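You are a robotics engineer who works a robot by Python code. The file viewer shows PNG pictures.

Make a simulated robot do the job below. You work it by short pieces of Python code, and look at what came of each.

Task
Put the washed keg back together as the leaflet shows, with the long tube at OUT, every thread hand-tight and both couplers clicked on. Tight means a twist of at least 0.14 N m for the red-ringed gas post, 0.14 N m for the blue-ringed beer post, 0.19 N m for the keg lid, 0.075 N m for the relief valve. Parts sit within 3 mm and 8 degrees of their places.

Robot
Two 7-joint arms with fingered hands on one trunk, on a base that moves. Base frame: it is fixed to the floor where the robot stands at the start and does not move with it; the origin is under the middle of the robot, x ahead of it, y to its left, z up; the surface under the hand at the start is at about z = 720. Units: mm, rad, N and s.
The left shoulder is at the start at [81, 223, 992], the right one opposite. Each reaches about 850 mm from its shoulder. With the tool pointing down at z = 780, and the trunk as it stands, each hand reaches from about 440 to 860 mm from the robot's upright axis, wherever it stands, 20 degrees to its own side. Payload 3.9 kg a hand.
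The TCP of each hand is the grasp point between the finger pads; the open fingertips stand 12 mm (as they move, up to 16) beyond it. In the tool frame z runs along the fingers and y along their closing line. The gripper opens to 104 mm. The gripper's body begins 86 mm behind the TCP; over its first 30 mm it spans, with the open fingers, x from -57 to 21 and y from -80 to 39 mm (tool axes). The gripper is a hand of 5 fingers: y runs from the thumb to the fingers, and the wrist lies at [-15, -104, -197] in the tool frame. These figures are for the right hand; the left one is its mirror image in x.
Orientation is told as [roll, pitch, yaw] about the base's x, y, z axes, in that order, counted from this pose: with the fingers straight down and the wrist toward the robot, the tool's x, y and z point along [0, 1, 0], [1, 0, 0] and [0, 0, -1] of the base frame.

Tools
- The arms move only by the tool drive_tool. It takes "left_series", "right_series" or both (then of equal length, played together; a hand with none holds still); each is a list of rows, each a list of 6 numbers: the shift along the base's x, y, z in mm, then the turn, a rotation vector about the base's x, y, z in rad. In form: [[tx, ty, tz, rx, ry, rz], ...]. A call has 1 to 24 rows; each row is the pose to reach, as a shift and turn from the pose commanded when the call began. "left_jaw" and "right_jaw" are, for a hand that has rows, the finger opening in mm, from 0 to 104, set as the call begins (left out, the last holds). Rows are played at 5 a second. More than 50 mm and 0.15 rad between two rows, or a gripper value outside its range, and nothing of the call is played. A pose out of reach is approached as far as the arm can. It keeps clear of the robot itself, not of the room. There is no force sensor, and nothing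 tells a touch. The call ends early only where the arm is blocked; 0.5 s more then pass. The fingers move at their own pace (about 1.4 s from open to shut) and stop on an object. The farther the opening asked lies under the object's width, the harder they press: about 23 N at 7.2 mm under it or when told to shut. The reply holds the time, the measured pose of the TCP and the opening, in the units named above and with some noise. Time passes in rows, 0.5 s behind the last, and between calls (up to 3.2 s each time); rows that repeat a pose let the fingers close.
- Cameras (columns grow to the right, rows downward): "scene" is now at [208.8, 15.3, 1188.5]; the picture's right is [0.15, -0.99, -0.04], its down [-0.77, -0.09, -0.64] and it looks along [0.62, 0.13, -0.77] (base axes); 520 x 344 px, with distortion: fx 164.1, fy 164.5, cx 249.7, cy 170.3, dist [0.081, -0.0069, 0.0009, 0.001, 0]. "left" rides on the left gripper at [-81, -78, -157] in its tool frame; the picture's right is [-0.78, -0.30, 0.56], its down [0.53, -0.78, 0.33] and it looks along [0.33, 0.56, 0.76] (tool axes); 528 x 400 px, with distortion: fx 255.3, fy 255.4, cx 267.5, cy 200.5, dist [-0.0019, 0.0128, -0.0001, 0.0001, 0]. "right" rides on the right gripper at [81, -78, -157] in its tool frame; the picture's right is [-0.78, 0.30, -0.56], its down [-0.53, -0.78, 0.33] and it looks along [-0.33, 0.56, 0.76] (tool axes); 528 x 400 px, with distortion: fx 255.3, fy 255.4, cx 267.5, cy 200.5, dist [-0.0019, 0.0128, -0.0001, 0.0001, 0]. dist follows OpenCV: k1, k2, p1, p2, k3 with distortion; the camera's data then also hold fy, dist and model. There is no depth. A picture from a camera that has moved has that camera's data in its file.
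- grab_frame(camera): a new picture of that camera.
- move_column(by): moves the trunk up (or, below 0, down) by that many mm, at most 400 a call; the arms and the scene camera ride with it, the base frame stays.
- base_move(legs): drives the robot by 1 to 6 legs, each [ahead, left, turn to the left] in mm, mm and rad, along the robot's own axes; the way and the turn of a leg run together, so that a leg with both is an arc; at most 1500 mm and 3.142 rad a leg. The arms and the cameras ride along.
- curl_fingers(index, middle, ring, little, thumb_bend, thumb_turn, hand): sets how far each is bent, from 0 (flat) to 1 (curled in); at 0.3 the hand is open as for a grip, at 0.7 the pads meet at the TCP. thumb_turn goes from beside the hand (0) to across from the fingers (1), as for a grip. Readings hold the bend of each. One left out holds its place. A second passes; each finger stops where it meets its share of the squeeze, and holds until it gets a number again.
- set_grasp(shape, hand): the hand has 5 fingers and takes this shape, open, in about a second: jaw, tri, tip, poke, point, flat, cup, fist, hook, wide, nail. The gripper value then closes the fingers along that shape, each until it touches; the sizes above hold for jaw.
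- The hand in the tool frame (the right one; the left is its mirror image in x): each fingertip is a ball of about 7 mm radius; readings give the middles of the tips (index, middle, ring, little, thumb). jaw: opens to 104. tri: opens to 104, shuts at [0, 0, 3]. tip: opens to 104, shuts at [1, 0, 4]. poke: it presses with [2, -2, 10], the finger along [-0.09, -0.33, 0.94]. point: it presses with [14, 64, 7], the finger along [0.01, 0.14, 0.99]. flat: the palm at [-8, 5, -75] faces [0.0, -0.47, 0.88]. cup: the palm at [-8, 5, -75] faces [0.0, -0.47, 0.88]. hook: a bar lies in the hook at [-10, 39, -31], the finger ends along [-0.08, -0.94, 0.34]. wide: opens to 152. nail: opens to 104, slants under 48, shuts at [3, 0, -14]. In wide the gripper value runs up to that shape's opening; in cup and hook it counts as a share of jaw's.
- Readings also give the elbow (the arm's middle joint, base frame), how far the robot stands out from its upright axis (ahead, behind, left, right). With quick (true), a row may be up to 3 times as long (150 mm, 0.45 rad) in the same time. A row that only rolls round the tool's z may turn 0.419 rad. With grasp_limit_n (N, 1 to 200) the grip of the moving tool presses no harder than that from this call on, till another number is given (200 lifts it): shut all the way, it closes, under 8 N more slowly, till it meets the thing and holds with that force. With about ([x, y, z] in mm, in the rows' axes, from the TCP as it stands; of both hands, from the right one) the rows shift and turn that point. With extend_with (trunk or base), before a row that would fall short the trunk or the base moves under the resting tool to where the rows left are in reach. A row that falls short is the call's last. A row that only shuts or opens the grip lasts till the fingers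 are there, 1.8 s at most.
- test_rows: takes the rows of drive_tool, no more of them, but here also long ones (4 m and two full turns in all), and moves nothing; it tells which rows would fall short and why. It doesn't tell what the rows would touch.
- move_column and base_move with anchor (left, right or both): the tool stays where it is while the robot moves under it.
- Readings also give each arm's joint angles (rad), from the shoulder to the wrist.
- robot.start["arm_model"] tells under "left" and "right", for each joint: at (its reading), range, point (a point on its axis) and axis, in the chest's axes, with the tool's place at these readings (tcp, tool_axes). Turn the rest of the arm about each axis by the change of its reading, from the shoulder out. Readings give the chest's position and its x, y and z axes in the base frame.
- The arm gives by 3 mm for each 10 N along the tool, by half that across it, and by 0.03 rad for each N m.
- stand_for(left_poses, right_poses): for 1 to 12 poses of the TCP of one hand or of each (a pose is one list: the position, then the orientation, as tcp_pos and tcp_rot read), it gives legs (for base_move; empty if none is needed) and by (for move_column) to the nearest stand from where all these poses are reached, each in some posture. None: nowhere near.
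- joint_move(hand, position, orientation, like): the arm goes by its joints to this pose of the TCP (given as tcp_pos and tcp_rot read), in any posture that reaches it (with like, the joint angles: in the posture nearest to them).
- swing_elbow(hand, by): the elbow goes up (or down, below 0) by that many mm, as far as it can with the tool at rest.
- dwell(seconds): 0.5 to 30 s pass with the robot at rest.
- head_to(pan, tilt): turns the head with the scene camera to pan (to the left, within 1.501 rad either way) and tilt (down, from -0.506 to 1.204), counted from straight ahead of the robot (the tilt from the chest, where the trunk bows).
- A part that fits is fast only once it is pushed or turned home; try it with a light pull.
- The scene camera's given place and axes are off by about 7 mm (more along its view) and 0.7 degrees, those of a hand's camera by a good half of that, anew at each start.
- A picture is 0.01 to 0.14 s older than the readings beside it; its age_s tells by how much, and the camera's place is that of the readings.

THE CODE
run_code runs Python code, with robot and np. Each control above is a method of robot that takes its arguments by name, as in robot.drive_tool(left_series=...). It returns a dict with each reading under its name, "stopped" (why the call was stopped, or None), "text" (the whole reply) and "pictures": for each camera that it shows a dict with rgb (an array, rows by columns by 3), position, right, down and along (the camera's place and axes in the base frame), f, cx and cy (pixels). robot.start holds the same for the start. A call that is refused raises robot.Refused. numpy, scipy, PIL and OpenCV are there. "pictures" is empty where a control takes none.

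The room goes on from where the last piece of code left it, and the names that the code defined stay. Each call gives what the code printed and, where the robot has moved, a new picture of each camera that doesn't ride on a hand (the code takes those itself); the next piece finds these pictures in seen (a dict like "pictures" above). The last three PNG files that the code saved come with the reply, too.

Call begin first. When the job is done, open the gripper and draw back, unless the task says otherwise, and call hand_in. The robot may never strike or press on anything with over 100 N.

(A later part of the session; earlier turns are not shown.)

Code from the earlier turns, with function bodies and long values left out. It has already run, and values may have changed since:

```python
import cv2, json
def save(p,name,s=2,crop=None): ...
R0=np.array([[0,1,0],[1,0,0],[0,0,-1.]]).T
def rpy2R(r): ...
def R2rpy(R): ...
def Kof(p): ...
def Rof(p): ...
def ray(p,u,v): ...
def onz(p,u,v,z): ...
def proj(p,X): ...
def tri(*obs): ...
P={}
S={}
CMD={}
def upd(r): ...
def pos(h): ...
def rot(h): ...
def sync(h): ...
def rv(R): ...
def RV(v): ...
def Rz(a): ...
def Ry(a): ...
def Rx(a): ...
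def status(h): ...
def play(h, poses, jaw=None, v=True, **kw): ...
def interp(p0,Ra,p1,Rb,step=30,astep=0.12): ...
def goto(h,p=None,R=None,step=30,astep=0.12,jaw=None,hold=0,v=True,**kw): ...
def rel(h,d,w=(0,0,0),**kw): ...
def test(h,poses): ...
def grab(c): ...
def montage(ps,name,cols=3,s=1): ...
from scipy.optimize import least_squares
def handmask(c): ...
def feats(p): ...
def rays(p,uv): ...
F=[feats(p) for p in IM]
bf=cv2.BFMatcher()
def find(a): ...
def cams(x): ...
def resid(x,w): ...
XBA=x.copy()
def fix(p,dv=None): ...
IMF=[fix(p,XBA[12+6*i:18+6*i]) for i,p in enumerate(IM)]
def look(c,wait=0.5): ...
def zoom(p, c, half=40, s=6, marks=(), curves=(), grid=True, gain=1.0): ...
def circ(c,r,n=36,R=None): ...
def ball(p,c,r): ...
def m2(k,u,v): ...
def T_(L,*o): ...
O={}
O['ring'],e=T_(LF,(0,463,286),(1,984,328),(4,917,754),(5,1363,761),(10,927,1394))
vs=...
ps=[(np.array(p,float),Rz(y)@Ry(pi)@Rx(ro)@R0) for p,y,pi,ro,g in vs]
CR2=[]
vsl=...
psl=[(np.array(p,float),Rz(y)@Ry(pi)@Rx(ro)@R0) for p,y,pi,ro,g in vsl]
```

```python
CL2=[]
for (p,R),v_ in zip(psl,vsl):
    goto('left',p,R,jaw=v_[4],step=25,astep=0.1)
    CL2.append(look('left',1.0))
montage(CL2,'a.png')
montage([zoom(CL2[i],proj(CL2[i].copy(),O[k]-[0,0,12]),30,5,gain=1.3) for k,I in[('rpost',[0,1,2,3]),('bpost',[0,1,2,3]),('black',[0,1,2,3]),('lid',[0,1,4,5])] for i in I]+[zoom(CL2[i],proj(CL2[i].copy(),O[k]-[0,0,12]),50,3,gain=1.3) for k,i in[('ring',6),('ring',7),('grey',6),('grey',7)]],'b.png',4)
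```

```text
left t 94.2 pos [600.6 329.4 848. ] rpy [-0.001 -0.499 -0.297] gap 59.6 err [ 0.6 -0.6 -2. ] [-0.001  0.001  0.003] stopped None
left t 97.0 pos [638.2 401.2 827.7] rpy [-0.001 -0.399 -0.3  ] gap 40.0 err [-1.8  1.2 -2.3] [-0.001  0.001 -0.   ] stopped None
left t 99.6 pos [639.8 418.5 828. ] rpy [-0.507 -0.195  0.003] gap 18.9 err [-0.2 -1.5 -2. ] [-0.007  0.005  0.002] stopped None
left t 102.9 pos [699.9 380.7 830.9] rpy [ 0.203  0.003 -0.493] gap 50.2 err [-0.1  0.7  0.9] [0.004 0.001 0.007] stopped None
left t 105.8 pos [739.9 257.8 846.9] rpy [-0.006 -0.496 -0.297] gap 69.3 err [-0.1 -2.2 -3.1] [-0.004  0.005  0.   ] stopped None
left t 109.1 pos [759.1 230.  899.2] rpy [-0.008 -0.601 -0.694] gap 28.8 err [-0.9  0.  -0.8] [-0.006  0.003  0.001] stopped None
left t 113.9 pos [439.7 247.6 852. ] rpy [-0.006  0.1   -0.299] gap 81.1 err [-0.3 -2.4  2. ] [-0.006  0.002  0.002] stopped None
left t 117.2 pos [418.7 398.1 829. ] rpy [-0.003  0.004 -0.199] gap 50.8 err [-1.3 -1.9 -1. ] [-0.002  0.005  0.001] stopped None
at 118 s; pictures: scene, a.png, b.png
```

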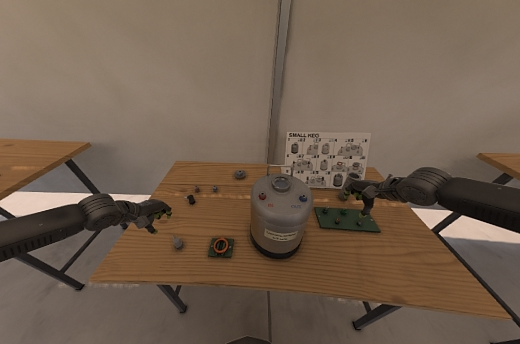

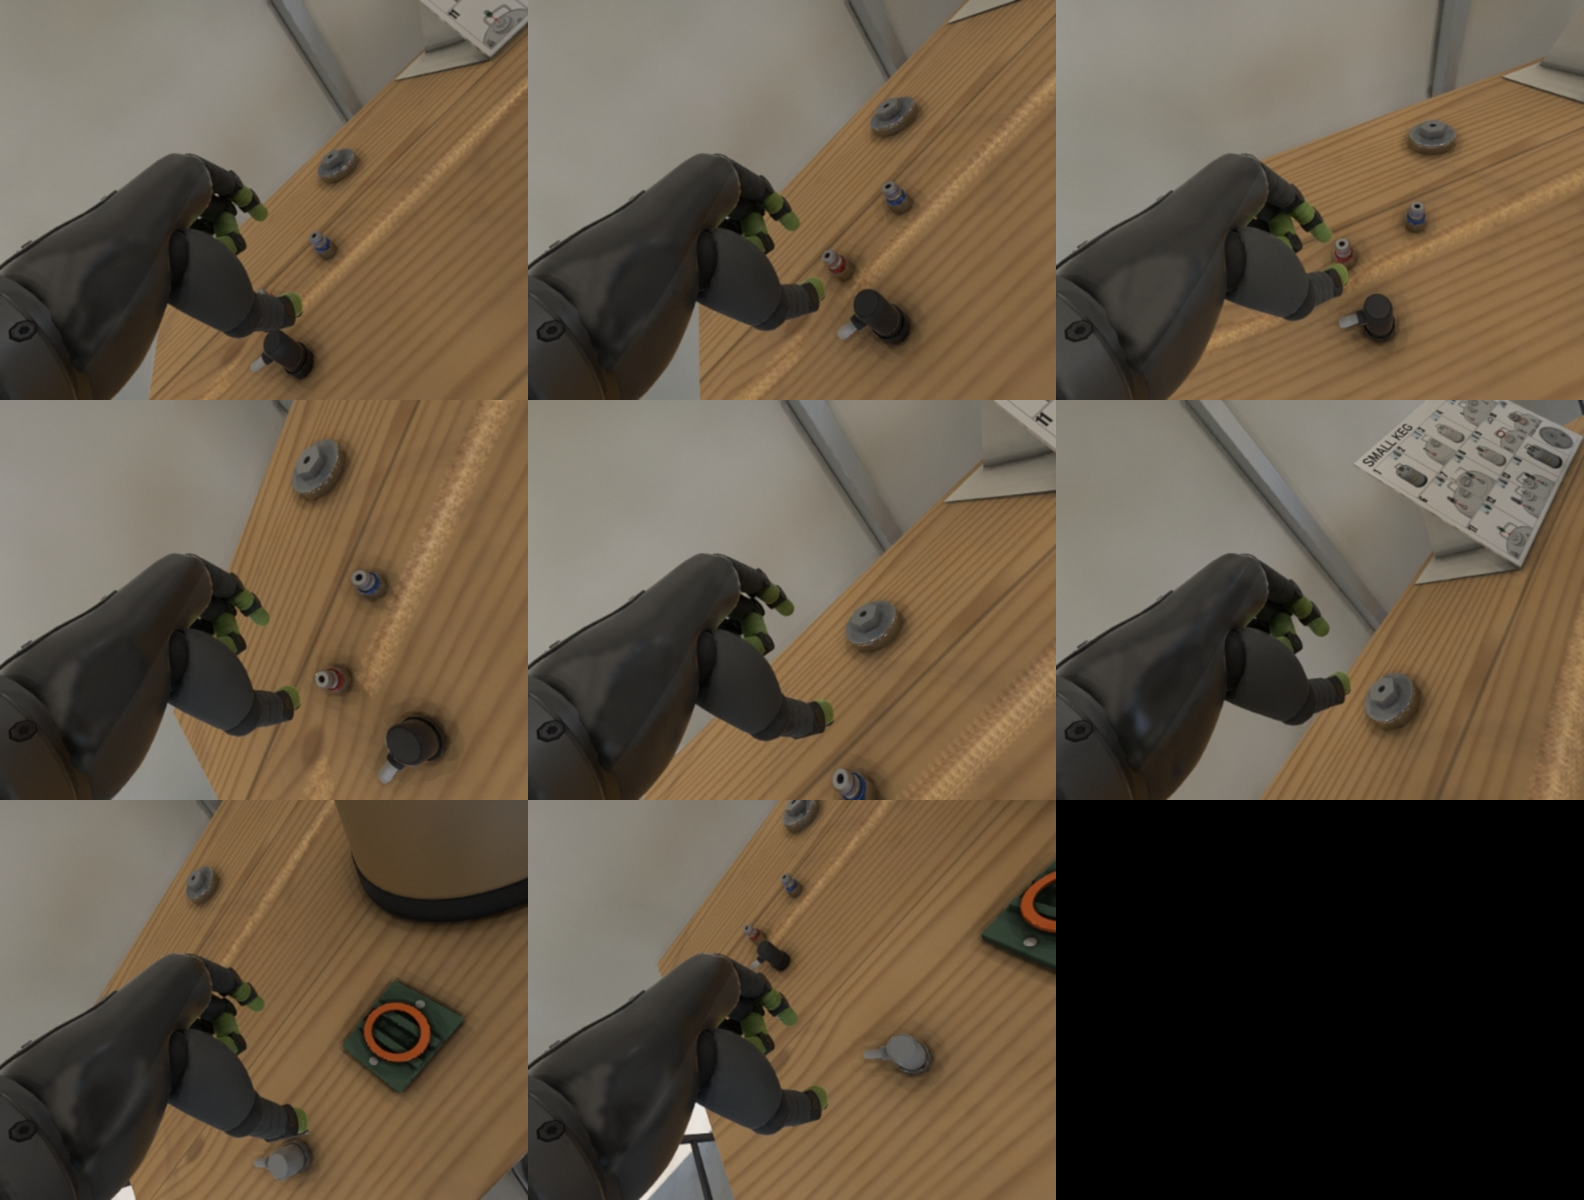

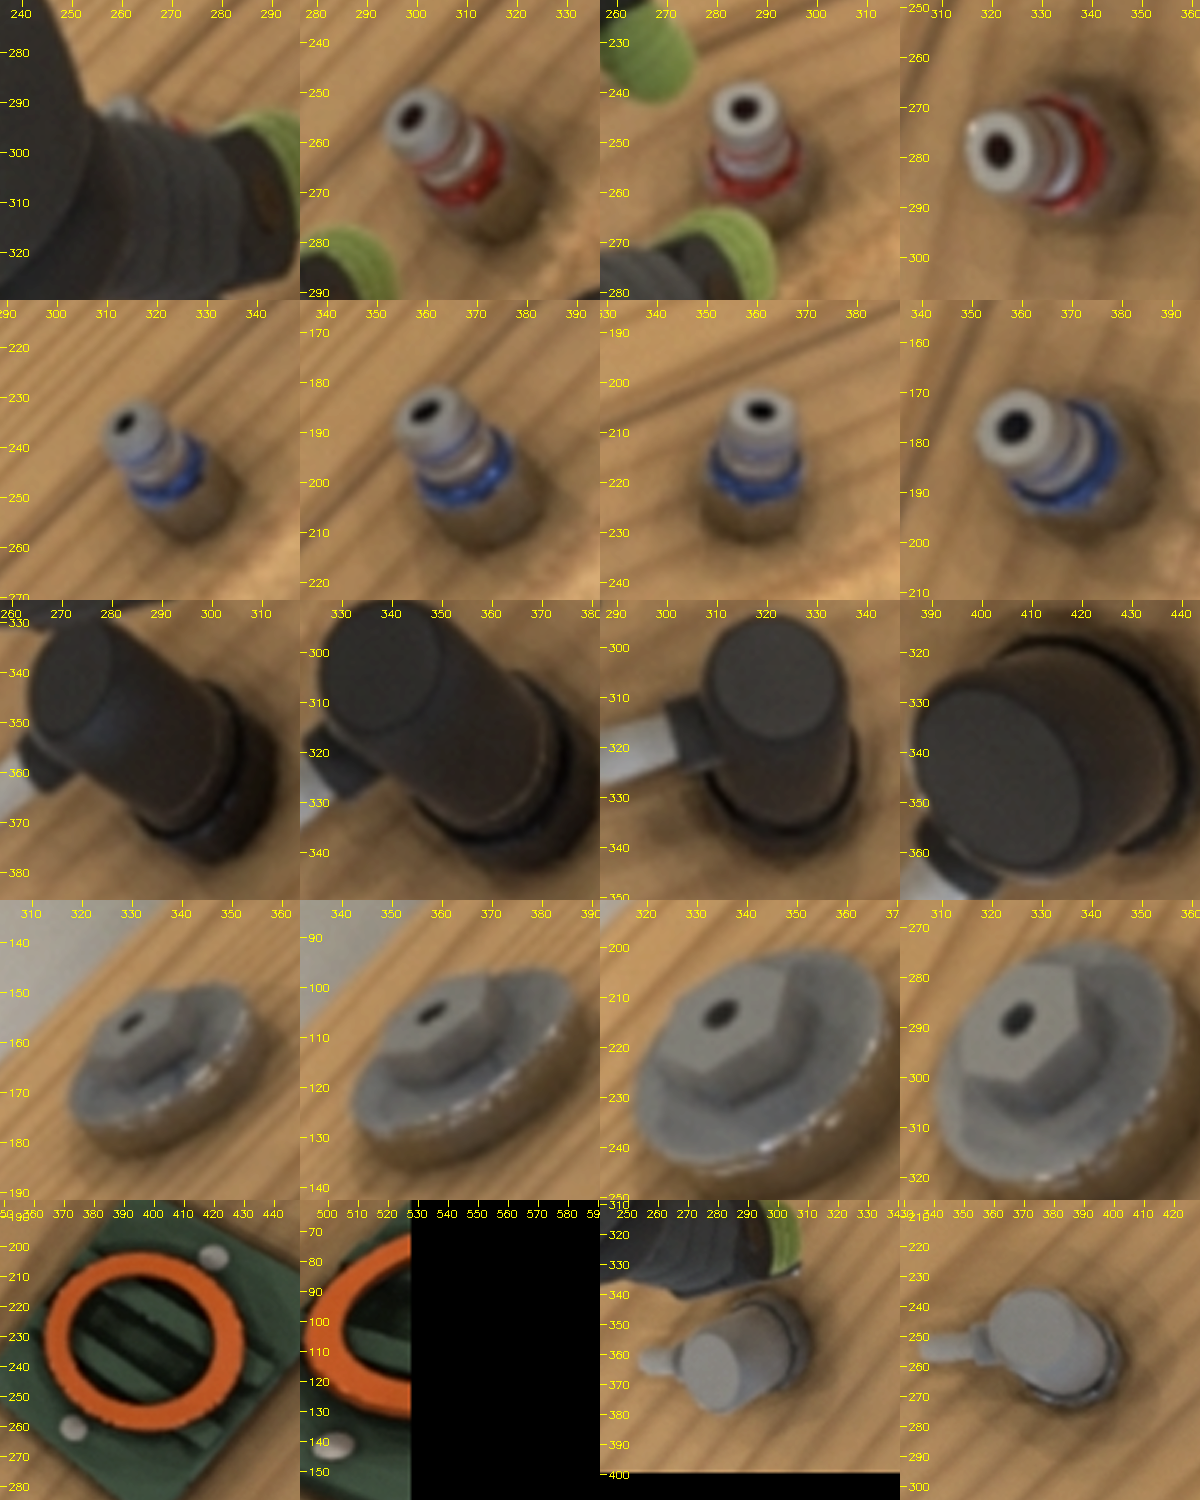

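```python
def blob(p,uv,r=4,dark=True,it=3,frac=0.5):
    g=cv2.cvtColor(p['rgb'],cv2.COLOR_RGB2GRAY).astype(np.float32)
    s=5;R_=r+3
    c=np.array(uv,float)
    if not(R_<c[0]<527-R_ and R_<c[1]<399-R_): return None
    n=2*R_*s+1
    M=np.array([[1/s,0,c[0]-R_],[0,1/s,c[1]-R_]])
    w=cv2.warpAffine(g,M,(n,n),flags=cv2.INTER_CUBIC|cv2.WARP_INVERSE_MAP)
    if not dark:w=-w
    yy,xx=np.mgrid[:n,:n];rr=np.hypot(xx-R_*s,yy-R_*s)/s
    k=np.argmin(np.where(rr<=r*0.6,cv2.GaussianBlur(w,(0,0),3),1e9));ky,kx=divmod(k,n)
    lo=w[ky,kx];hi=np.percentile(w[rr<=r+1],80)
    if hi-lo<25: return None
    m=(w<lo+(hi-lo)*frac).astype(np.uint8);_,lab=cv2.connectedComponents(m);m=lab==lab[ky,kx]
    if rr[m].max()>R_-0.3: return None
    return c-R_+np.array([xx[m].mean(),yy[m].mean()])/s
def unfix(p):
    q=dict(p)
    if 'raw' in q:
        C,R=q.pop('raw');q['position']=C;q['right'],q['down'],q['along']=R.T
    return q
IM=[unfix(p) for p in IMF+CR2+CL2]
IMF=IMF+CR2+CL2
def handmask(c):
    m=np.full((400,528),255,np.uint8)
    poly=np.array([[235,300],[245,225],[255,185],[285,170],[345,130],[400,140],[528,205],[528,400],[430,400],[375,310],[290,340]])
    if c=='left': poly=np.array([[540-x,y+10] for x,y in poly])
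    cv2.fillPoly(m,[poly.astype(np.int32)],0)
    if c=='left': cv2.fillPoly(m,[np.array([[0,230],[20,230],[120,400],[0,400]])],0)
    return cv2.erode(m,np.ones((9,9),np.uint8))
F=F+[feats(p) for p in IM[len(F):]]
D=[rays(p,f[0]) for p,f in zip(IMF,F)]
pairs=[]
for i in range(len(IM)):
    for j in range(i+1,len(IM)):
        b=IMF[j]['position']-IMF[i]['position']
        if np.linalg.norm(b)<30: continue
        for m,n in bf.knnMatch(F[i][1],F[j][1],k=2):
            if m.distance<0.75*n.distance and F[i][2][m.queryIdx]<10:
                d1,d2=D[i][m.queryIdx],D[j][m.trainIdx]
                t=np.linalg.lstsq(np.c_[d1,-d2],b,rcond=None)[0]
                if t.min()<100 or t.max()>1100: continue
                X1=IMF[i]['position']+t[0]*d1;X2=IMF[j]['position']+t[1]*d2
                if np.linalg.norm(X1-X2)/t.mean()<0.01 and 710<X1[2]<1050: pairs.append((i,m.queryIdx,j,m.trainIdx,(X1+X2)/2))
par={}
for i,a,j,b,X in pairs: par[find((i,tuple(F[i][0][a].round(2))))]=find((j,tuple(F[j][0][b].round(2))))
T={}
for k in list(par): T.setdefault(find(k),[]).append(k)
tracks=[t for t in T.values() if len(t)>=3 and len(set(i for i,_ in t))==len(t)]
O['s1']=onz(CR2[4],153,212,727);O['s2']=onz(CR2[4],306,343,727);O['s3']=onz(CL2[6],420,203.5,726);O['s4']=onz(CL2[6],373,260,726)
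named={}
for k,dark,rad in [('short',1,3),('long',1,3),('rpost',1,3),('bpost',1,3),('lid',1,4),('s1',0,4),('s2',0,4),('s3',0,4),('s4',0,4)]:
  for rep in range(2):
    t=[]
    for i,p in enumerate(IMF):
        if (O[k]-p['position'])@p['along']<50: continue
        uv=proj(p,O[k])
        if not(5<uv[0]<522 and 5<uv[1]<394) or not handmask(p['cam'])[int(uv[1]),int(uv[0])]: continue
        rr=int(np.ceil(rad*255/np.linalg.norm(O[k]-p['position'])))+1
        c=blob(p,uv,rr,dark)
        if c is not None and np.linalg.norm(c-uv)<3: t.append((i,tuple(c)))
    if len(t)>=3:
        O[k],e=tri(*[(IMF[i],*c) for i,c in t])
  print(k,len(t),O[k],e.round(1))
  if len(t)>=3: named[k]=len(tracks); tracks+= [t]*3
print(len(tracks))
```

```text
short 16 [ 648.677 -262.763  771.11 ] [0.2 0.5 0.7 0.4 0.4 0.7 1.1 0.6 0.4 0.6 0.6 0.1 1.4 0.5 0.4 2.2]
long 3 [ 663.651 -425.966  972.87 ] [0.1 0.1 0.1]
rpost 2 [694.414 399.926 749.912] [0.1 0.1 0.1]
bpost 11 [710.3   301.895 755.505] [0.8 0.5 0.3 0.4 0.8 1.8 0.8 0.2 0.4 0.4 0.8]
lid 20 [857.863 191.226 752.935] [0.2 0.9 0.1 0.2 0.1 0.3 0.3 0.1 0.1 0.3 0.1 0.3 0.3 1.8 0.9 0.2 0.7 0.4 1.  1.2]
s1 15 [ 620.824 -233.946  730.237] [0.2 0.3 0.5 0.5 0.1 0.1 0.5 0.6 0.3 1.2 0.2 1.1 0.4 0.5 2.1]
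s2 11 [ 641.961 -455.328  730.787] [0.6 0.5 0.7 0.2 0.9 0.7 0.7 0.4 1.2 0.4 2. ]
s3 6 [414.225 139.844 733.459] [0.7 0.5 0.6 0.2 0.4 0.5]
s4 9 [407.074 212.626 732.842] [0.2 0.2 0.2 0.4 0.5 0.1 0.4 0.8 0.7]
722
at 118 s; pictures: none, as the robot has not moved
```

```python
oi=np.array([i for t in tracks for i,_ in t]); ot=np.array([k for k,t in enumerate(tracks) for _ in t]); ouv=np.array([uv for t in tracks for _,uv in t])
on=cv2.undistortPoints(ouv.reshape(-1,1,2).astype(float),Kof(IM[0]),np.array(IM[0]['dist'],float))[:,0]
C0=np.array([p['position'] for p in IM]);RC0=np.array([Rof(p) for p in IM]);side=np.array([0 if p['cam']=='right' else 1 for p in IM])
NV=len(IM)
x=np.zeros(12+6*NV);x[:len(XBA)]=XBA;w=np.ones(len(oi));dep=np.full(len(oi),450.)
for it,sc in enumerate([1.5,.7,.5,.4,.4]):
    ww=w*(450/dep)**2
    def f(x):
        e,_,_=resid(x,ww)
        return np.r_[(e*np.sqrt(w)[:,None]).ravel()/0.4,(x[:12].reshape(2,6)/[4,4,4,8,8,8]).ravel(),(x[12:].reshape(NV,6)/[.5,.5,.5,1.3,1.3,1.3]).ravel()]
    sol=least_squares(f,x,max_nfev=3);x=sol.x
    e,X,dep=resid(x,ww);dep=np.clip(dep,100,2000);en=np.linalg.norm(e,axis=1);w=1/(1+(en/sc)**2)**2
    print(np.median(en),(en<1).mean())
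print(x[:12].reshape(2,6));print(np.sqrt(np.diag(np.linalg.inv(sol.jac.T@sol.jac)))[:12]);print(x[12:].reshape(NV,6).std(0))
XBA=x.copy()
HE={'right':XBA[:6].copy(),'left':XBA[6:12].copy()}
IMF=[fix(p,XBA[12+6*i:18+6*i]) for i,p in enumerate(IM)]
CR2=IMF[24:29];CL2=IMF[29:];RF=IMF[:13];LF=IMF[13:24]
for k,i in named.items(): O[k]=X[i];print(k,X[i])
ims=[]
for p in CR2+CL2[:5]:
    p=fix(p);tips=p['tcp']+p['tips']@p['R'].T
    ims.append(zoom(p,proj(p,tips[0]),20,7,curves=[ball(p,tips[0],7)]))
for p in CR2+CL2[:5]:
    p=fix(p);tips=p['tcp']+p['tips']@p['R'].T
    ims.append(zoom(p,proj(p,tips[4]),20,7,curves=[ball(p,tips[4],7)]))
montage(ims,'a.png',5)
```

```text
0.6195390726500769 0.724673570463755
0.2502278356467983 0.9122017109410175
0.21232385444737426 0.9135524538496173
0.19660173634567285 0.9083746060333183
0.18566831166567455 0.9043223773075192
[[-2.882  4.717  6.941  0.822 -5.797  5.284]
 [-0.247 -0.872  5.015  5.707 -4.705 -0.47 ]]
[0.361 0.381 0.425 0.684 0.652 0.677 0.44  0.434 0.436 0.761 0.75  0.692]
[0.34  0.328 0.373 0.841 0.934 0.93 ]
short [ 648.823 -263.16   771.461]
long [ 664.275 -426.962  972.035]
bpost [710.73  301.643 754.813]
lid [858.135 190.857 752.099]
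s1 [ 620.864 -234.589  731.216]
s2 [ 642.335 -455.489  731.102]
s3 [414.392 139.606 730.951]
s4 [407.292 212.445 730.942]
at 118 s; pictures: a.png
```

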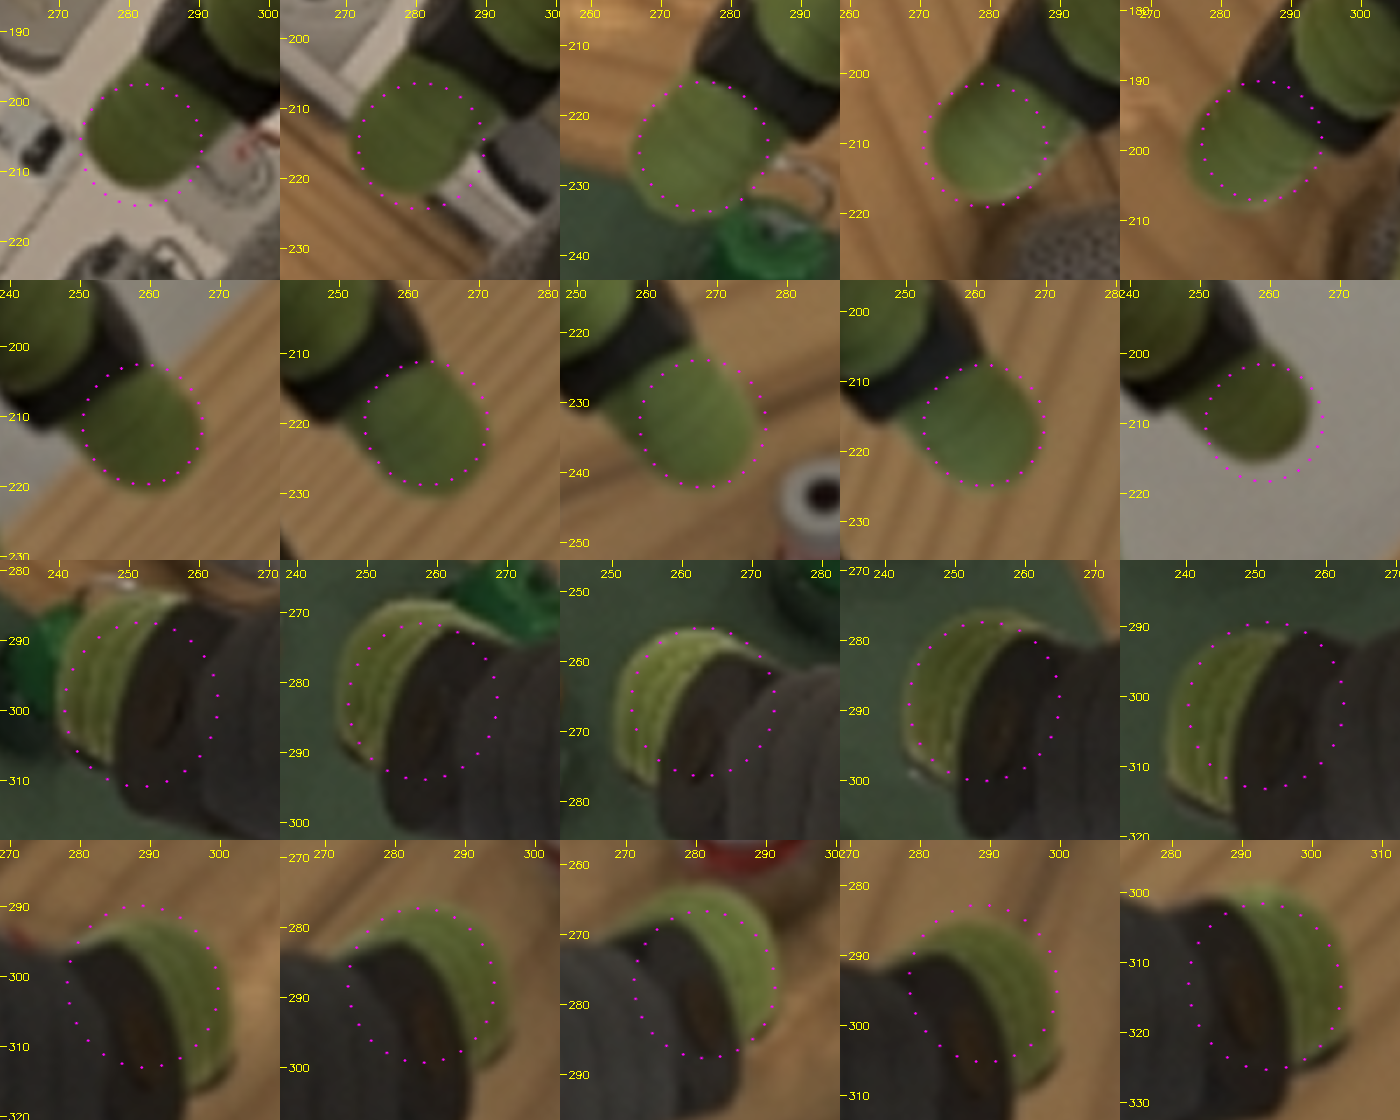

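```python
from scipy.ndimage import map_coordinates, gaussian_filter
from scipy.optimize import minimize
def chan(p,mode):
    a=p['rgb'].astype(float)
    if mode=='g': return a.mean(2)
    if mode=='red': return a[...,0]-a[...,1]
    if mode=='blue': return a[...,2]-a[...,0]
    if mode=='sat': return a[...,0]-a[...,2]
    if mode=='green': return a[...,1]-a[...,0]
def samp(g,uv): return map_coordinates(g,[uv[:,1],uv[:,0]],order=1,mode='nearest')
def fitcirc(ps,c,rs,mode='g',free='xyzr',dl=0.5,R=None,sig=0.5):
    # rs: list of (radius,sign): sign +1 = brighter outside
    gs=[gaussian_filter(chan(p,mode),sig) for p in ps]
    c=np.array(c,float);r0=np.array([r for r,_ in rs],float)
    idx=[i for i,a in enumerate('xyz') if a in free]
    def un(x):
        cc=c.copy();cc[idx]+=x[:len(idx)];return cc,(r0+x[len(idx):] if 'r' in free else r0)
    def f(x):
        cc,rr=un(x);s=0
        for p,g in zip(ps,gs):
            for r,(_,sg) in zip(rr,rs):
                d=sg*(samp(g,proj(p,circ(cc,r+dl,48,R)))-samp(g,proj(p,circ(cc,r-dl,48,R))))
                s+=np.mean(np.sign(d)*np.sqrt(np.abs(d)+4)-np.sign(d)*2)
        return -s
    n=len(idx)+(len(rs) if 'r' in free else 0)
    o=minimize(f,np.zeros(n),method='Nelder-Mead',options=dict(initial_simplex=np.vstack([np.zeros(n),np.eye(n)*0.7]),xatol=0.02,fatol=1e-3))
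    cc,rr=un(o.x);return cc,rr,-o.fun/len(ps)
CRF=RF[4:]
vo=[CRF[i] for i in(0,1,4,6,7,8)]+[LF[1],LF[5]]
vi=[LF[i] for i in(0,1,4,5)]+[CRF[1],CRF[7]]
a=fitcirc(vo,O['OUT'],[(4.8,1),(8,-1)]);print('OUT',a);O['OUT']=a[0];ro=a[1]
a=fitcirc(vi,O['IN'],[(4.8,1),(8,-1)]);print('IN',a);O['IN']=a[0];ri=a[1]
a=fitcirc(CR2,O['short'],[(3,1),(6.7,-1)]);print('short',a)
ims=[zoom(p,proj(p,O['OUT']-[0,0,5]),25,6,curves=[proj(p,circ(O['OUT'],r,24)) for r in ro]) for p in vo[:5]]+[zoom(p,proj(p,O['IN']-[0,0,5]),25,6,curves=[proj(p,circ(O['IN'],r,24)) for r in ri]) for p in vi[:5]]
vm=[CRF[i] for i in(0,1,4,6,7)]+[LF[i] for i in(0,1,2,4,5)]
ims+=[zoom(p,proj(p,O['mouth']),50,3,curves=[proj(p,circ(O['mouth'],r,24)) for r in [28]]) for p in vm]
montage(ims,'a.png',5)
```

```text
OUT (array([ 487.982, -104.115,  990.655]), array([4.592, 7.206]), np.float64(8.565558004829121))
IN (array([475.318,  27.36 , 990.027]), array([4.675, 7.345]), np.float64(8.3936137610785))
short (array([ 648.386, -263.187,  771.94 ]), array([2.957, 6.542]), np.float64(5.085887470876236))
at 118 s; pictures: a.png
```

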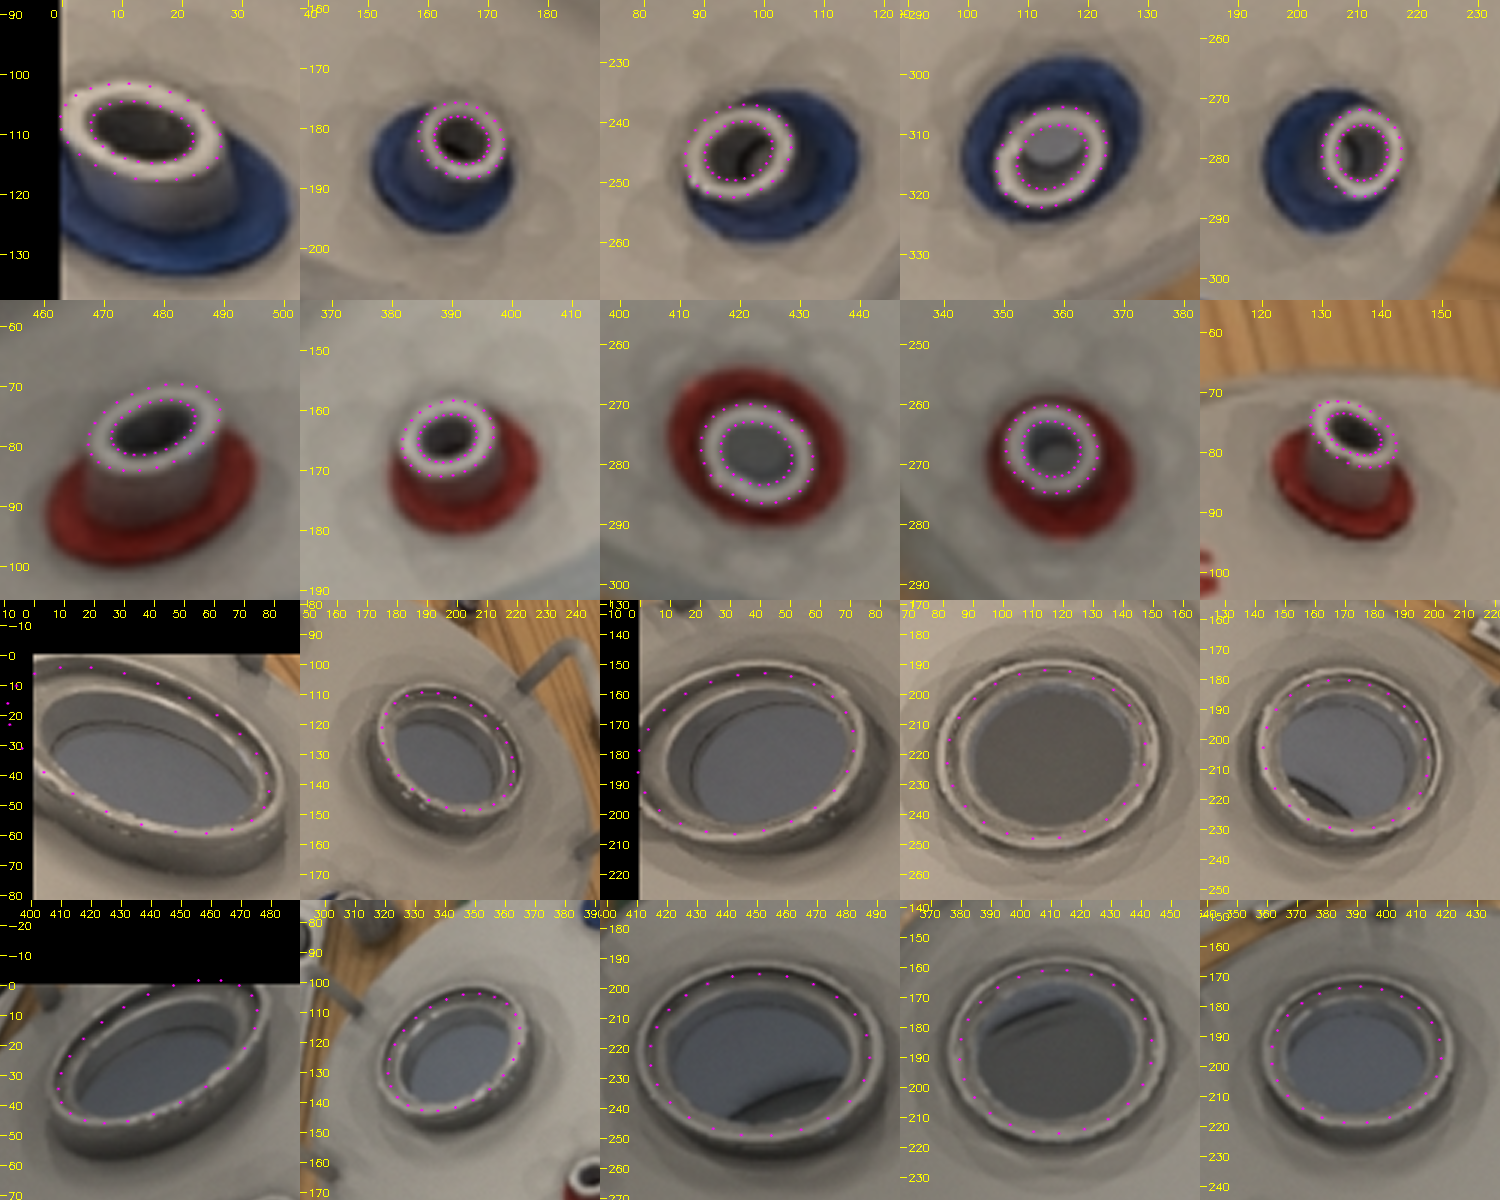

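```python
upd(robot.set_grasp(shape='tri',hand='right'))
ims=[]
for g in [60,30,15,8,0]:
    rel('right',[0,0,0],jaw=g,hold=4,v=False)
    p=look('right');print(g,S['right_finger_gap'],p['tips'][[0,1,2,4]].tolist(),S['right_bend'])
    ims.append(zoom(p,proj(p,p['tcp']),60,4,marks=[proj(p,p['tcp'])]))
montage(ims,'a.png',3)
rel('right',[0,0,0],jaw=32,hold=3,v=False)
```

```text
60 59.9 [[7.8, 37.4, 3.9], [-8.4, 37.2, 3.5], [-25.4, -6.9, -55.7], [-0.4, -38.3, 2.8]] [0.47, 0.47, 0.95, 0.96, 0.47, 1.0]
30 27.5 [[8.9, 21.7, 3.8], [-8.8, 22.7, 4.3], [-25.4, -6.9, -55.7], [-0.2, -22.6, 4.4]] [0.59, 0.59, 0.95, 0.96, 0.6, 1.0]
15 15.6 [[9.2, 13.7, 4.5], [-9.3, 14.1, 4.2], [-25.4, -6.9, -55.7], [0.6, -14.9, 1.7]] [0.64, 0.65, 0.95, 0.96, 0.64, 1.0]
8 7.0 [[8.0, 11.0, 3.8], [-9.3, 11.4, 3.5], [-25.3, -6.6, -55.7], [0.3, -12.3, 3.0]] [0.67, 0.67, 0.95, 0.96, 0.68, 1.0]
0 0.2 [[7.1, -0.5, 1.6], [-10.0, -6.4, -3.7], [-24.7, -5.0, -65.0], [0.9, 14.5, -5.1]] [0.72, 0.75, 1.0, 1.0, 0.73, 1.0]
at 137 s; pictures: scene, a.png
```

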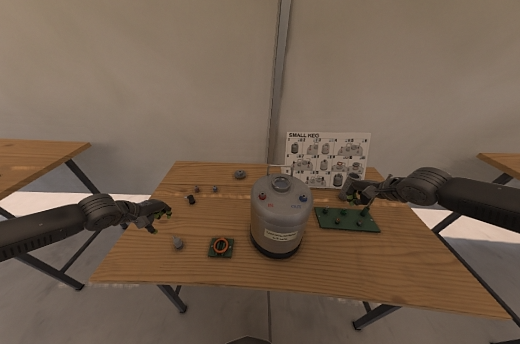

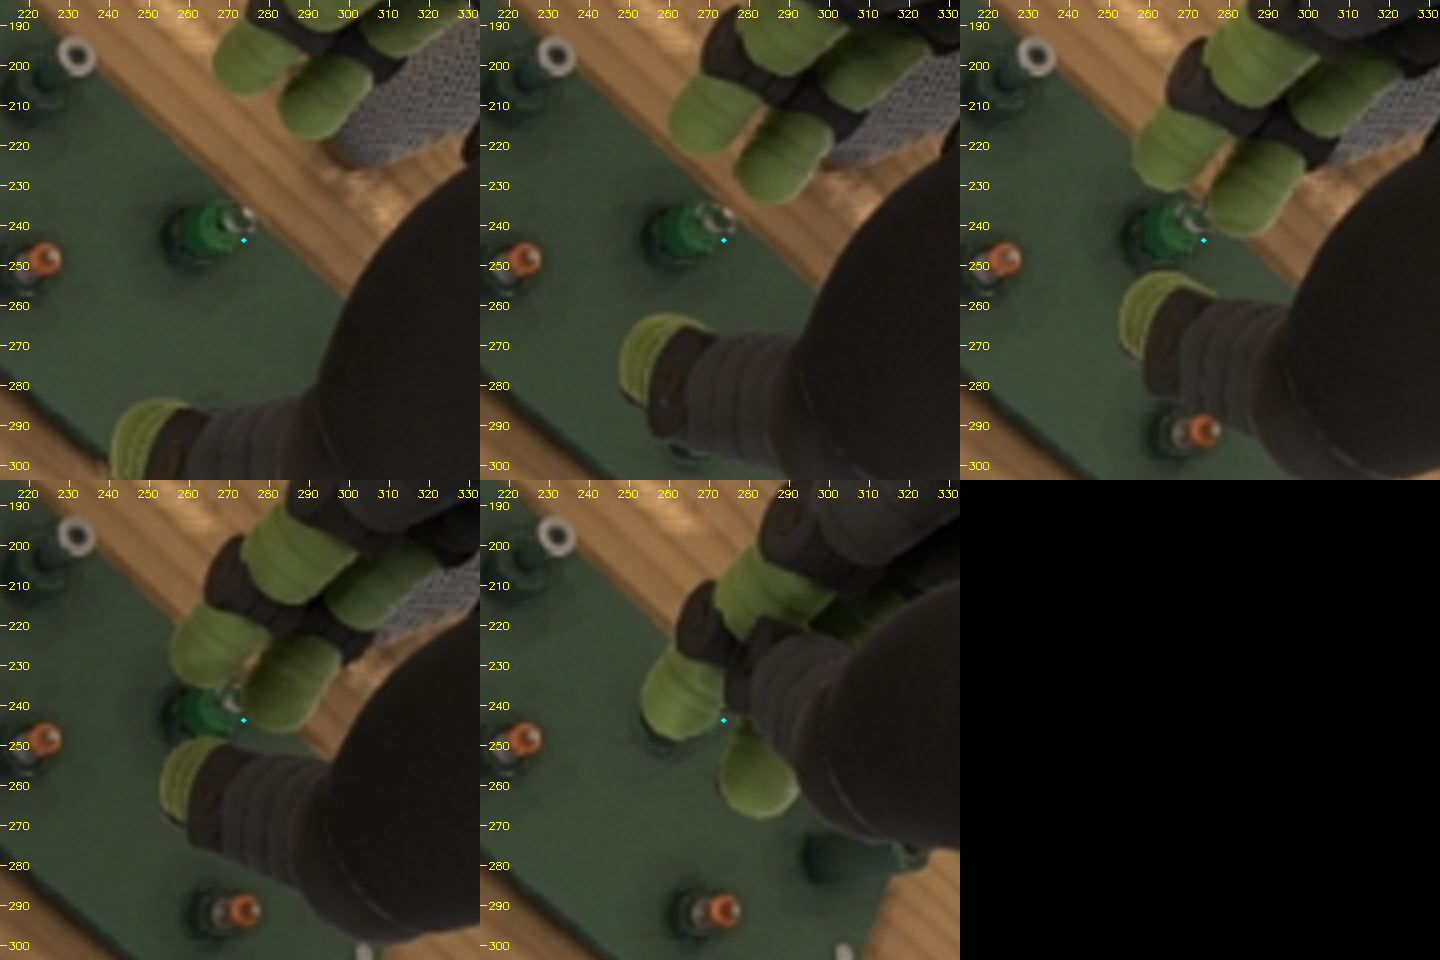

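```python
def fine(h,p,R=None,n=2,tol=0.4,v=True,**kw):
    p=np.array(p,float)
    if R is None:R=CMD[h][1]
    for i in range(n):
        sync(h)
        if i>0 and np.linalg.norm(pos(h)-p)<tol and np.linalg.norm(rv(rot(h)@R.T))<0.003: CMD[h]=[p,R];break
        goto(h,p,R,hold=1,v=False,**kw)
    if v:status(h)
O['short']=np.array([648.6,-263.2,771.7])
Rg=Rz(0.4)@R0
tg=O['short']+[0,0,-4.5]-Rg@[0,1.5,0]
goto('right',tg+[0,0,60],Rg)
for i in range(3): fine('right',tg+[0,0,25],Rg,n=1)
p=look('right');P['h1']=p
montage([zoom(p,proj(p,p['tcp']),60,6,marks=[proj(p,p['tcp'])],curves=[proj(p,circ(O['short'],6.5,16))])],'a.png',1)
```

```text
right t 140.0 pos [ 644.2 -264.4  832. ] rpy [ 0.004 -0.006  0.401] gap 13.3 err [-3.  -0.6  4.8] [ 0.006 -0.004  0.001] stopped None
right t 140.9 pos [ 648.6 -263.1  786.5] rpy [-0.004  0.008  0.403] gap 13.3 err [ 1.4  0.7 -5.7] [-0.007  0.006  0.003] stopped None
right t 141.5 pos [ 647.1 -263.9  794.4] rpy [ 0.005 -0.005  0.394] gap 13.3 err [-0.1 -0.1  2.2] [ 0.007 -0.003 -0.006] stopped None
right t 142.0 pos [ 646.8 -265.1  790.4] rpy [-0.006 -0.003  0.402] gap 13.3 err [-0.4 -1.3 -1.8] [-0.004 -0.005  0.002] stopped None
at 143 s; pictures: scene, a.png
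```

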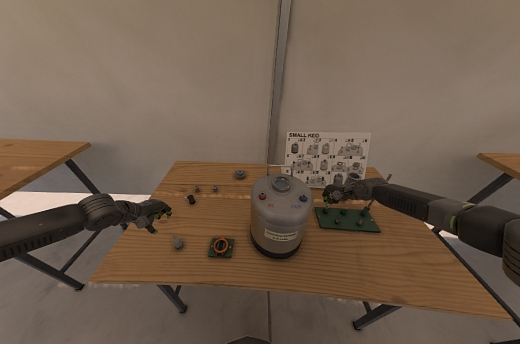

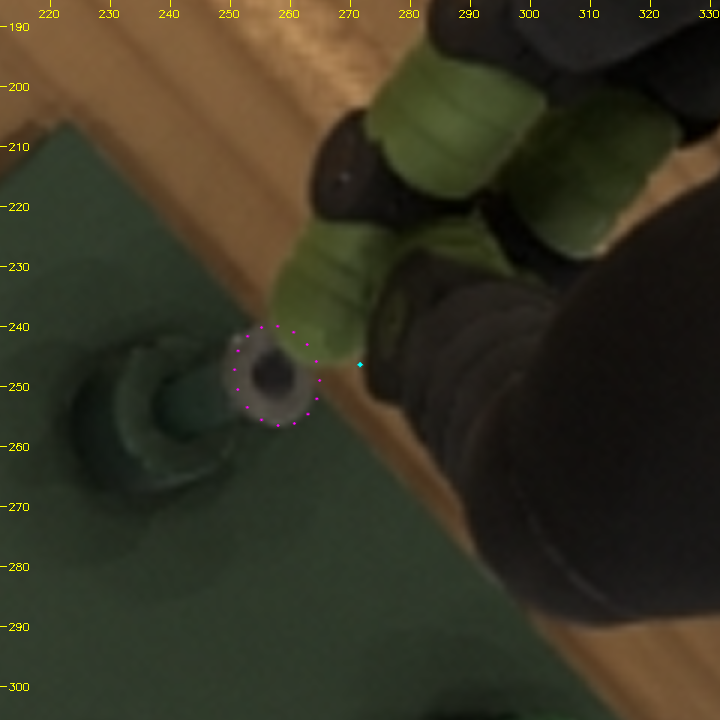

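```python
rel('right',[-30,0,80])
print(S['right_bend'],S['right_fingertips'])
upd(robot.set_grasp(shape='tri',hand='right'));upd(robot.dwell(seconds=1))
print(S['right_bend'],S['right_fingertips'],S['right_finger_gap'])
p=look('right');montage([zoom(p,proj(p,p['tcp']),100,3)],'a.png',1)
```

```text
right t 145.6 pos [ 619.4 -266.7  872.3] rpy [-0.008 -0.003  0.401] gap 13.3 err [ 2.2 -2.9  0.1] [-0.006 -0.006  0.001] stopped None
[0.73, 0.75, 0.95, 0.96, 0.79, 1.0] [[7.2, 0.5, -2.2], [-10.0, -1.3, -8.5], [-25.1, -7.3, -56.2], [-35.8, -8.4, -62.1], [0.0, 11.9, -8.3]]
[0.3, 0.3, 0.95, 0.96, 0.34, 0.97] [[9.1, 58.9, 2.7], [-8.2, 58.6, 3.3], [-25.1, -7.3, -56.2], [-35.8, -8.4, -62.1], [0.0, -59.0, 1.8]] 98.2
at 148 s; pictures: scene, a.png
```

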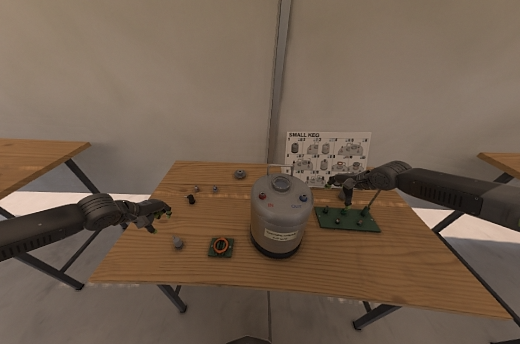

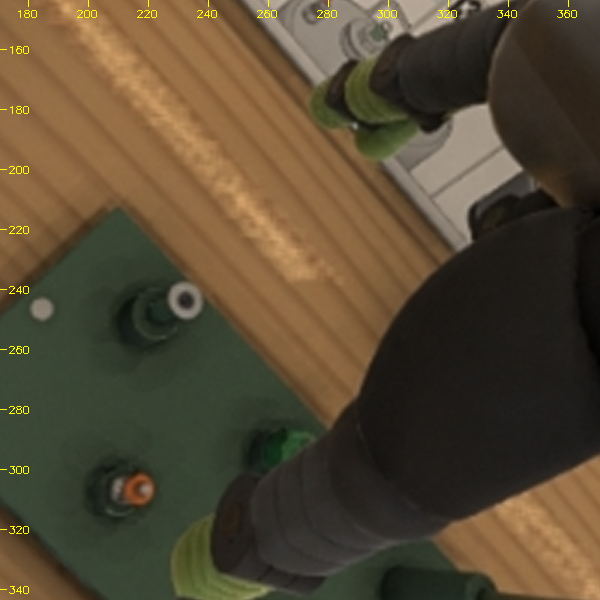

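```python
rel('right',[0,0,0],jaw=32,hold=3)
for i in range(3): rel('right',[0,0,0],hold=3)
for d in [[1,0,0]]*3+[[-1,0,0]]*3+[[0,1,0]]*3+[[0,-1,0]]*3+[[0,0,-1]]*3+[[0,0,-10],[0,0,10]]:
    print(d,end=' ');rel('right',d,hold=2)
```

```text
right t 150.2 pos [ 619.4 -266.2  871.9] rpy [-0.006 -0.002  0.403] gap 33.0 err [ 2.2 -2.4 -0.3] [-0.005 -0.004  0.003] stopped None
right t 151.1 pos [ 619.4 -266.2  871.9] rpy [-0.006 -0.002  0.403] gap 33.0 err [ 2.2 -2.4 -0.3] [-0.005 -0.004  0.003] stopped None
right t 152.0 pos [ 619.4 -266.2  871.9] rpy [-0.006 -0.002  0.403] gap 33.0 err [ 2.2 -2.4 -0.3] [-0.005 -0.004  0.003] stopped None
right t 152.9 pos [ 619.4 -266.2  871.9] rpy [-0.006 -0.002  0.403] gap 33.0 err [ 2.2 -2.4 -0.3] [-0.005 -0.004  0.003] stopped None
[1, 0, 0] right t 153.6 pos [ 620.4 -266.1  872. ] rpy [-0.006 -0.002  0.403] gap 33.0 err [ 2.2 -2.3 -0.2] [-0.005 -0.004  0.003] stopped None
[1, 0, 0] right t 154.3 pos [ 621.4 -265.9  871.4] rpy [-0.006 -0.003  0.403] gap 33.0 err [ 2.2 -2.1 -0.8] [-0.004 -0.005  0.003] stopped None
[1, 0, 0] right t 155.0 pos [ 622.  -264.6  871.9] rpy [-0.006 -0.002  0.403] gap 33.0 err [ 1.8 -0.8 -0.3] [-0.005 -0.004  0.003] stopped None
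[-1, 0, 0] right t 155.7 pos [ 622.1 -263.4  872.9] rpy [-0.006 -0.002  0.403] gap 33.0 err [2.9 0.4 0.7] [-0.005 -0.004  0.003] stopped None
[-1, 0, 0] right t 156.4 pos [ 618.9 -263.4  872.9] rpy [-0.006  0.     0.401] gap 33.0 err [0.7 0.4 0.7] [-0.006 -0.002  0.001] stopped None
[-1, 0, 0] right t 157.1 pos [ 617.8 -264.2  873.8] rpy [-0.006  0.     0.401] gap 33.0 err [ 0.6 -0.4  1.6] [-0.006 -0.002  0.001] stopped None
[0, 1, 0] right t 157.8 pos [ 617.5 -262.3  872.1] rpy [-0.005 -0.001  0.404] gap 33.0 err [ 0.3  0.5 -0.1] [-0.004 -0.003  0.004] stopped None
[0, 1, 0] right t 158.6 pos [ 617.2 -261.9  872. ] rpy [-0.005 -0.002  0.402] gap 33.0 err [-0.  -0.1 -0.2] [-0.004 -0.004  0.002] stopped None
[0, 1, 0] right t 159.3 pos [ 616.8 -258.3  872.8] rpy [-0.005 -0.002  0.402] gap 33.0 err [-0.4  2.5  0.6] [-0.004 -0.004  0.002] stopped None
[0, -1, 0] right t 160.0 pos [ 616.8 -261.7  873. ] rpy [-0.006 -0.002  0.403] gap 33.0 err [-0.4  0.1  0.8] [-0.005 -0.004  0.003] stopped None
[0, -1, 0] right t 160.7 pos [ 618.3 -262.   872.9] rpy [-0.005 -0.003  0.401] gap 33.0 err [1.1 0.8 0.7] [-0.003 -0.005  0.001] stopped None
[0, -1, 0] right t 161.4 pos [ 618.3 -262.5  872.9] rpy [-0.005 -0.003  0.401] gap 33.0 err [1.1 1.3 0.7] [-0.003 -0.005  0.001] stopped None
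[0, 0, -1] right t 162.1 pos [ 617.4 -263.9  871.8] rpy [-0.005 -0.003  0.401] gap 33.0 err [ 0.2 -0.1  0.6] [-0.003 -0.005  0.001] stopped None
[0, 0, -1] right t 162.8 pos [ 618.1 -262.9  870.5] rpy [-0.005 -0.003  0.401] gap 33.0 err [0.9 0.9 0.3] [-0.003 -0.005  0.001] stopped None
[0, 0, -1] right t 163.5 pos [ 618.3 -263.1  869.1] rpy [-0.004 -0.001  0.404] gap 33.0 err [ 1.1  0.7 -0.1] [-0.003 -0.002  0.004] stopped None
[0, 0, -10] right t 164.2 pos [ 619.1 -263.3  859.6] rpy [-0.005  0.     0.402] gap 33.0 err [1.9 0.5 0.4] [-0.005 -0.002  0.002] stopped None
[0, 0, 10] right t 164.9 pos [ 618.  -261.9  871. ] rpy [-0.005 -0.001  0.404] gap 33.0 err [0.8 1.9 1.8] [-0.004 -0.003  0.004] stopped None
at 165 s; pictures: scene
```

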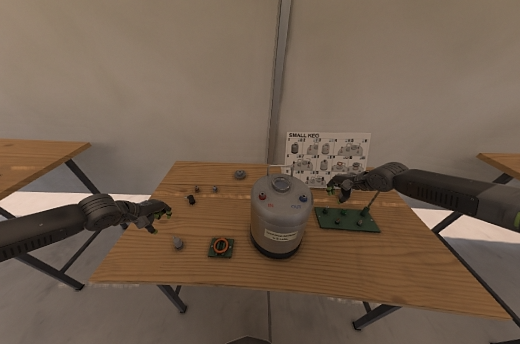

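```python
log=[]
for d in [[0,0,0]]+[[0,0.5,0]]*8+[[0,-0.5,0]]*8+[[0,0,-0.5]]*5:
    rel('right',d,hold=2,v=False); p=look('right',0)
    c=blob(p,proj(p,O['short']),4); c2=blob(p,proj(p,O['s1']),5,False)
    log.append(p)
    print(d,(pos('right')-CMD['right'][0]).round(1),np.array(S['right_joint angles']),(c-proj(p,O['short'])).round(2),c.round(2))
```

```text
[0, 0, 0] [0.9 1.7 1.6] [ 1.737  0.77  -2.073  1.344  1.616 -0.541  0.209] [-0.34 -0.01] [236.76 246.06]
[0, 0.5, 0] [ 0.8 -0.1  0.5] [ 1.737  0.77  -2.073  1.344  1.618 -0.541  0.208] [-0.36 -0.21] [236.47 245.55]
[0, 0.5, 0] [ 0.8 -0.8  0.5] [ 1.737  0.77  -2.073  1.344  1.618 -0.541  0.208] [-0.63  0.24] [236.5  245.34]
[0, 0.5, 0] [ 0.8 -1.2  0.5] [ 1.737  0.77  -2.073  1.344  1.618 -0.541  0.208] [-0.64  0.3 ] [236.49 245.5 ]
[0, 0.5, 0] [ 0.5 -0.2 -0.4] [ 1.735  0.77  -2.073  1.344  1.616 -0.539  0.209] [-0.16 -0.99] [237.29 245.61]
[0, 0.5, 0] [ 0.3 -0.3 -0.5] [ 1.735  0.77  -2.075  1.346  1.613 -0.539  0.213] [-0.27 -1.07] [237.65 245.72]
[0, 0.5, 0] [ 1.3  0.9 -0.6] [ 1.737  0.768 -2.075  1.347  1.607 -0.538  0.222] [-0.07 -0.22] [238.72 246.77]
[0, 0.5, 0] [ 1.1  1.5 -1.1] [ 1.735  0.764 -2.073  1.344  1.609 -0.539  0.22 ] [ 0.72 -0.33] [238.6  247.64]
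[0, 0.5, 0] [ 1.   0.9 -1.1] [ 1.735  0.764 -2.073  1.344  1.609 -0.539  0.22 ] [ 0.69 -0.35] [238.58 247.64]
[0, -0.5, 0] [ 1.1  1.4 -1.1] [ 1.735  0.764 -2.073  1.344  1.609 -0.539  0.22 ] [ 0.73 -0.36] [238.56 247.64]
[0, -0.5, 0] [0.9 0.7 0.4] [ 1.737  0.766 -2.073  1.344  1.613 -0.541  0.216] [ 0.01 -0.43] [237.86 247.62]
[0, -0.5, 0] [-0.5  1.6  1.6] [ 1.737  0.77  -2.073  1.349  1.609 -0.541  0.22 ] [-0.05 -0.58] [237.96 246.36]
[0, -0.5, 0] [-0.4  1.7  1.7] [ 1.737  0.77  -2.073  1.347  1.611 -0.541  0.216] [-0.11 -0.62] [237.6  246.06]
[0, -0.5, 0] [ 0.5 -0.1  1.1] [ 1.733  0.768 -2.07   1.342  1.616 -0.543  0.208] [-0.55 -0.27] [236.88 246.26]
[0, -0.5, 0] [0.5 0.5 1.1] [ 1.733  0.768 -2.07   1.342  1.616 -0.543  0.209] [-0.59 -0.16] [236.81 246.46]
[0, -0.5, 0] [-0.7  0.5 -0.1] [ 1.731  0.77  -2.07   1.34   1.616 -0.541  0.206] [0.59 0.62] [236.85 245.7 ]
[0, -0.5, 0] [1.2 1.5 1.8] [ 1.731  0.771 -2.068  1.34   1.618 -0.543  0.202] [-0.02 -0.54] [236.18 245.21]
[0, 0, -0.5] [ 0.2 -0.3  0.2] [ 1.73   0.771 -2.066  1.339  1.62  -0.541  0.201] [-0.41 -0.8 ] [236.27 244.77]
[0, 0, -0.5] [-0.2 -1.1  0.3] [ 1.731  0.775 -2.068  1.342  1.616 -0.541  0.202] [0.33 0.22] [236.32 243.51]
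[0, 0, -0.5] [ 0.6 -0.5 -0.3] [ 1.728  0.773 -2.068  1.342  1.614 -0.539  0.204] [ 0.45 -0.31] [237.07 243.61]
[0, 0, -0.5] [ 0.3 -0.4  1. ] [ 1.728  0.771 -2.066  1.339  1.618 -0.543  0.201] [-0.63  0.32] [236.05 244.2 ]
[0, 0, -0.5] [-0.  -0.3  1.3] [ 1.73   0.775 -2.068  1.346  1.611 -0.541  0.208] [ 0.4  -0.94] [237.11 244.08]
at 181 s; pictures: scene
```

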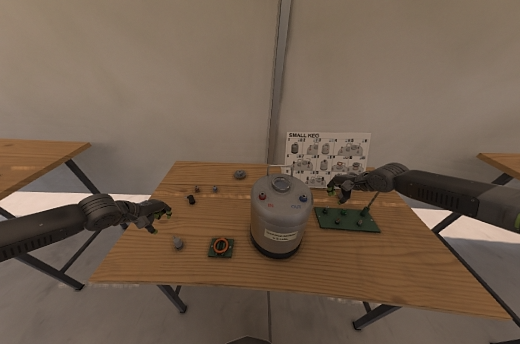

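```python
def intool(p,X): return p['R'].T@(np.array(X,float)-p['tcp'])
goto('right',tg+[0,0,40],Rg,step=15)
goto('right',tg+[0,0,18],Rg,step=8,hold=2)
p=look('right');print(S['right_finger_gap'])
c=blob(p,proj(p,O['short']),5);X=onz(p,*c,O['short'][2]);print(X,intool(p,X))
montage([zoom(p,proj(p,p['tcp']),60,6,marks=[proj(p,p['tcp'])],curves=[proj(p,circ(O['short'],6.5,16))])],'a.png',1)
```

```text
right t 182.3 pos [ 648.  -262.4  808.2] rpy [-0.006 -0.002  0.403] gap 33.0 err [0.8 1.4 1. ] [-0.005 -0.004  0.003] stopped None
right t 183.3 pos [ 647.7 -262.   785.9] rpy [-0.006 -0.002  0.403] gap 33.0 err [0.5 1.8 0.7] [-0.005 -0.004  0.003] stopped None
33.0
[ 648.941 -262.117  771.7  ] [-0.6    1.028 14.406]
at 184 s; pictures: scene, a.png
```

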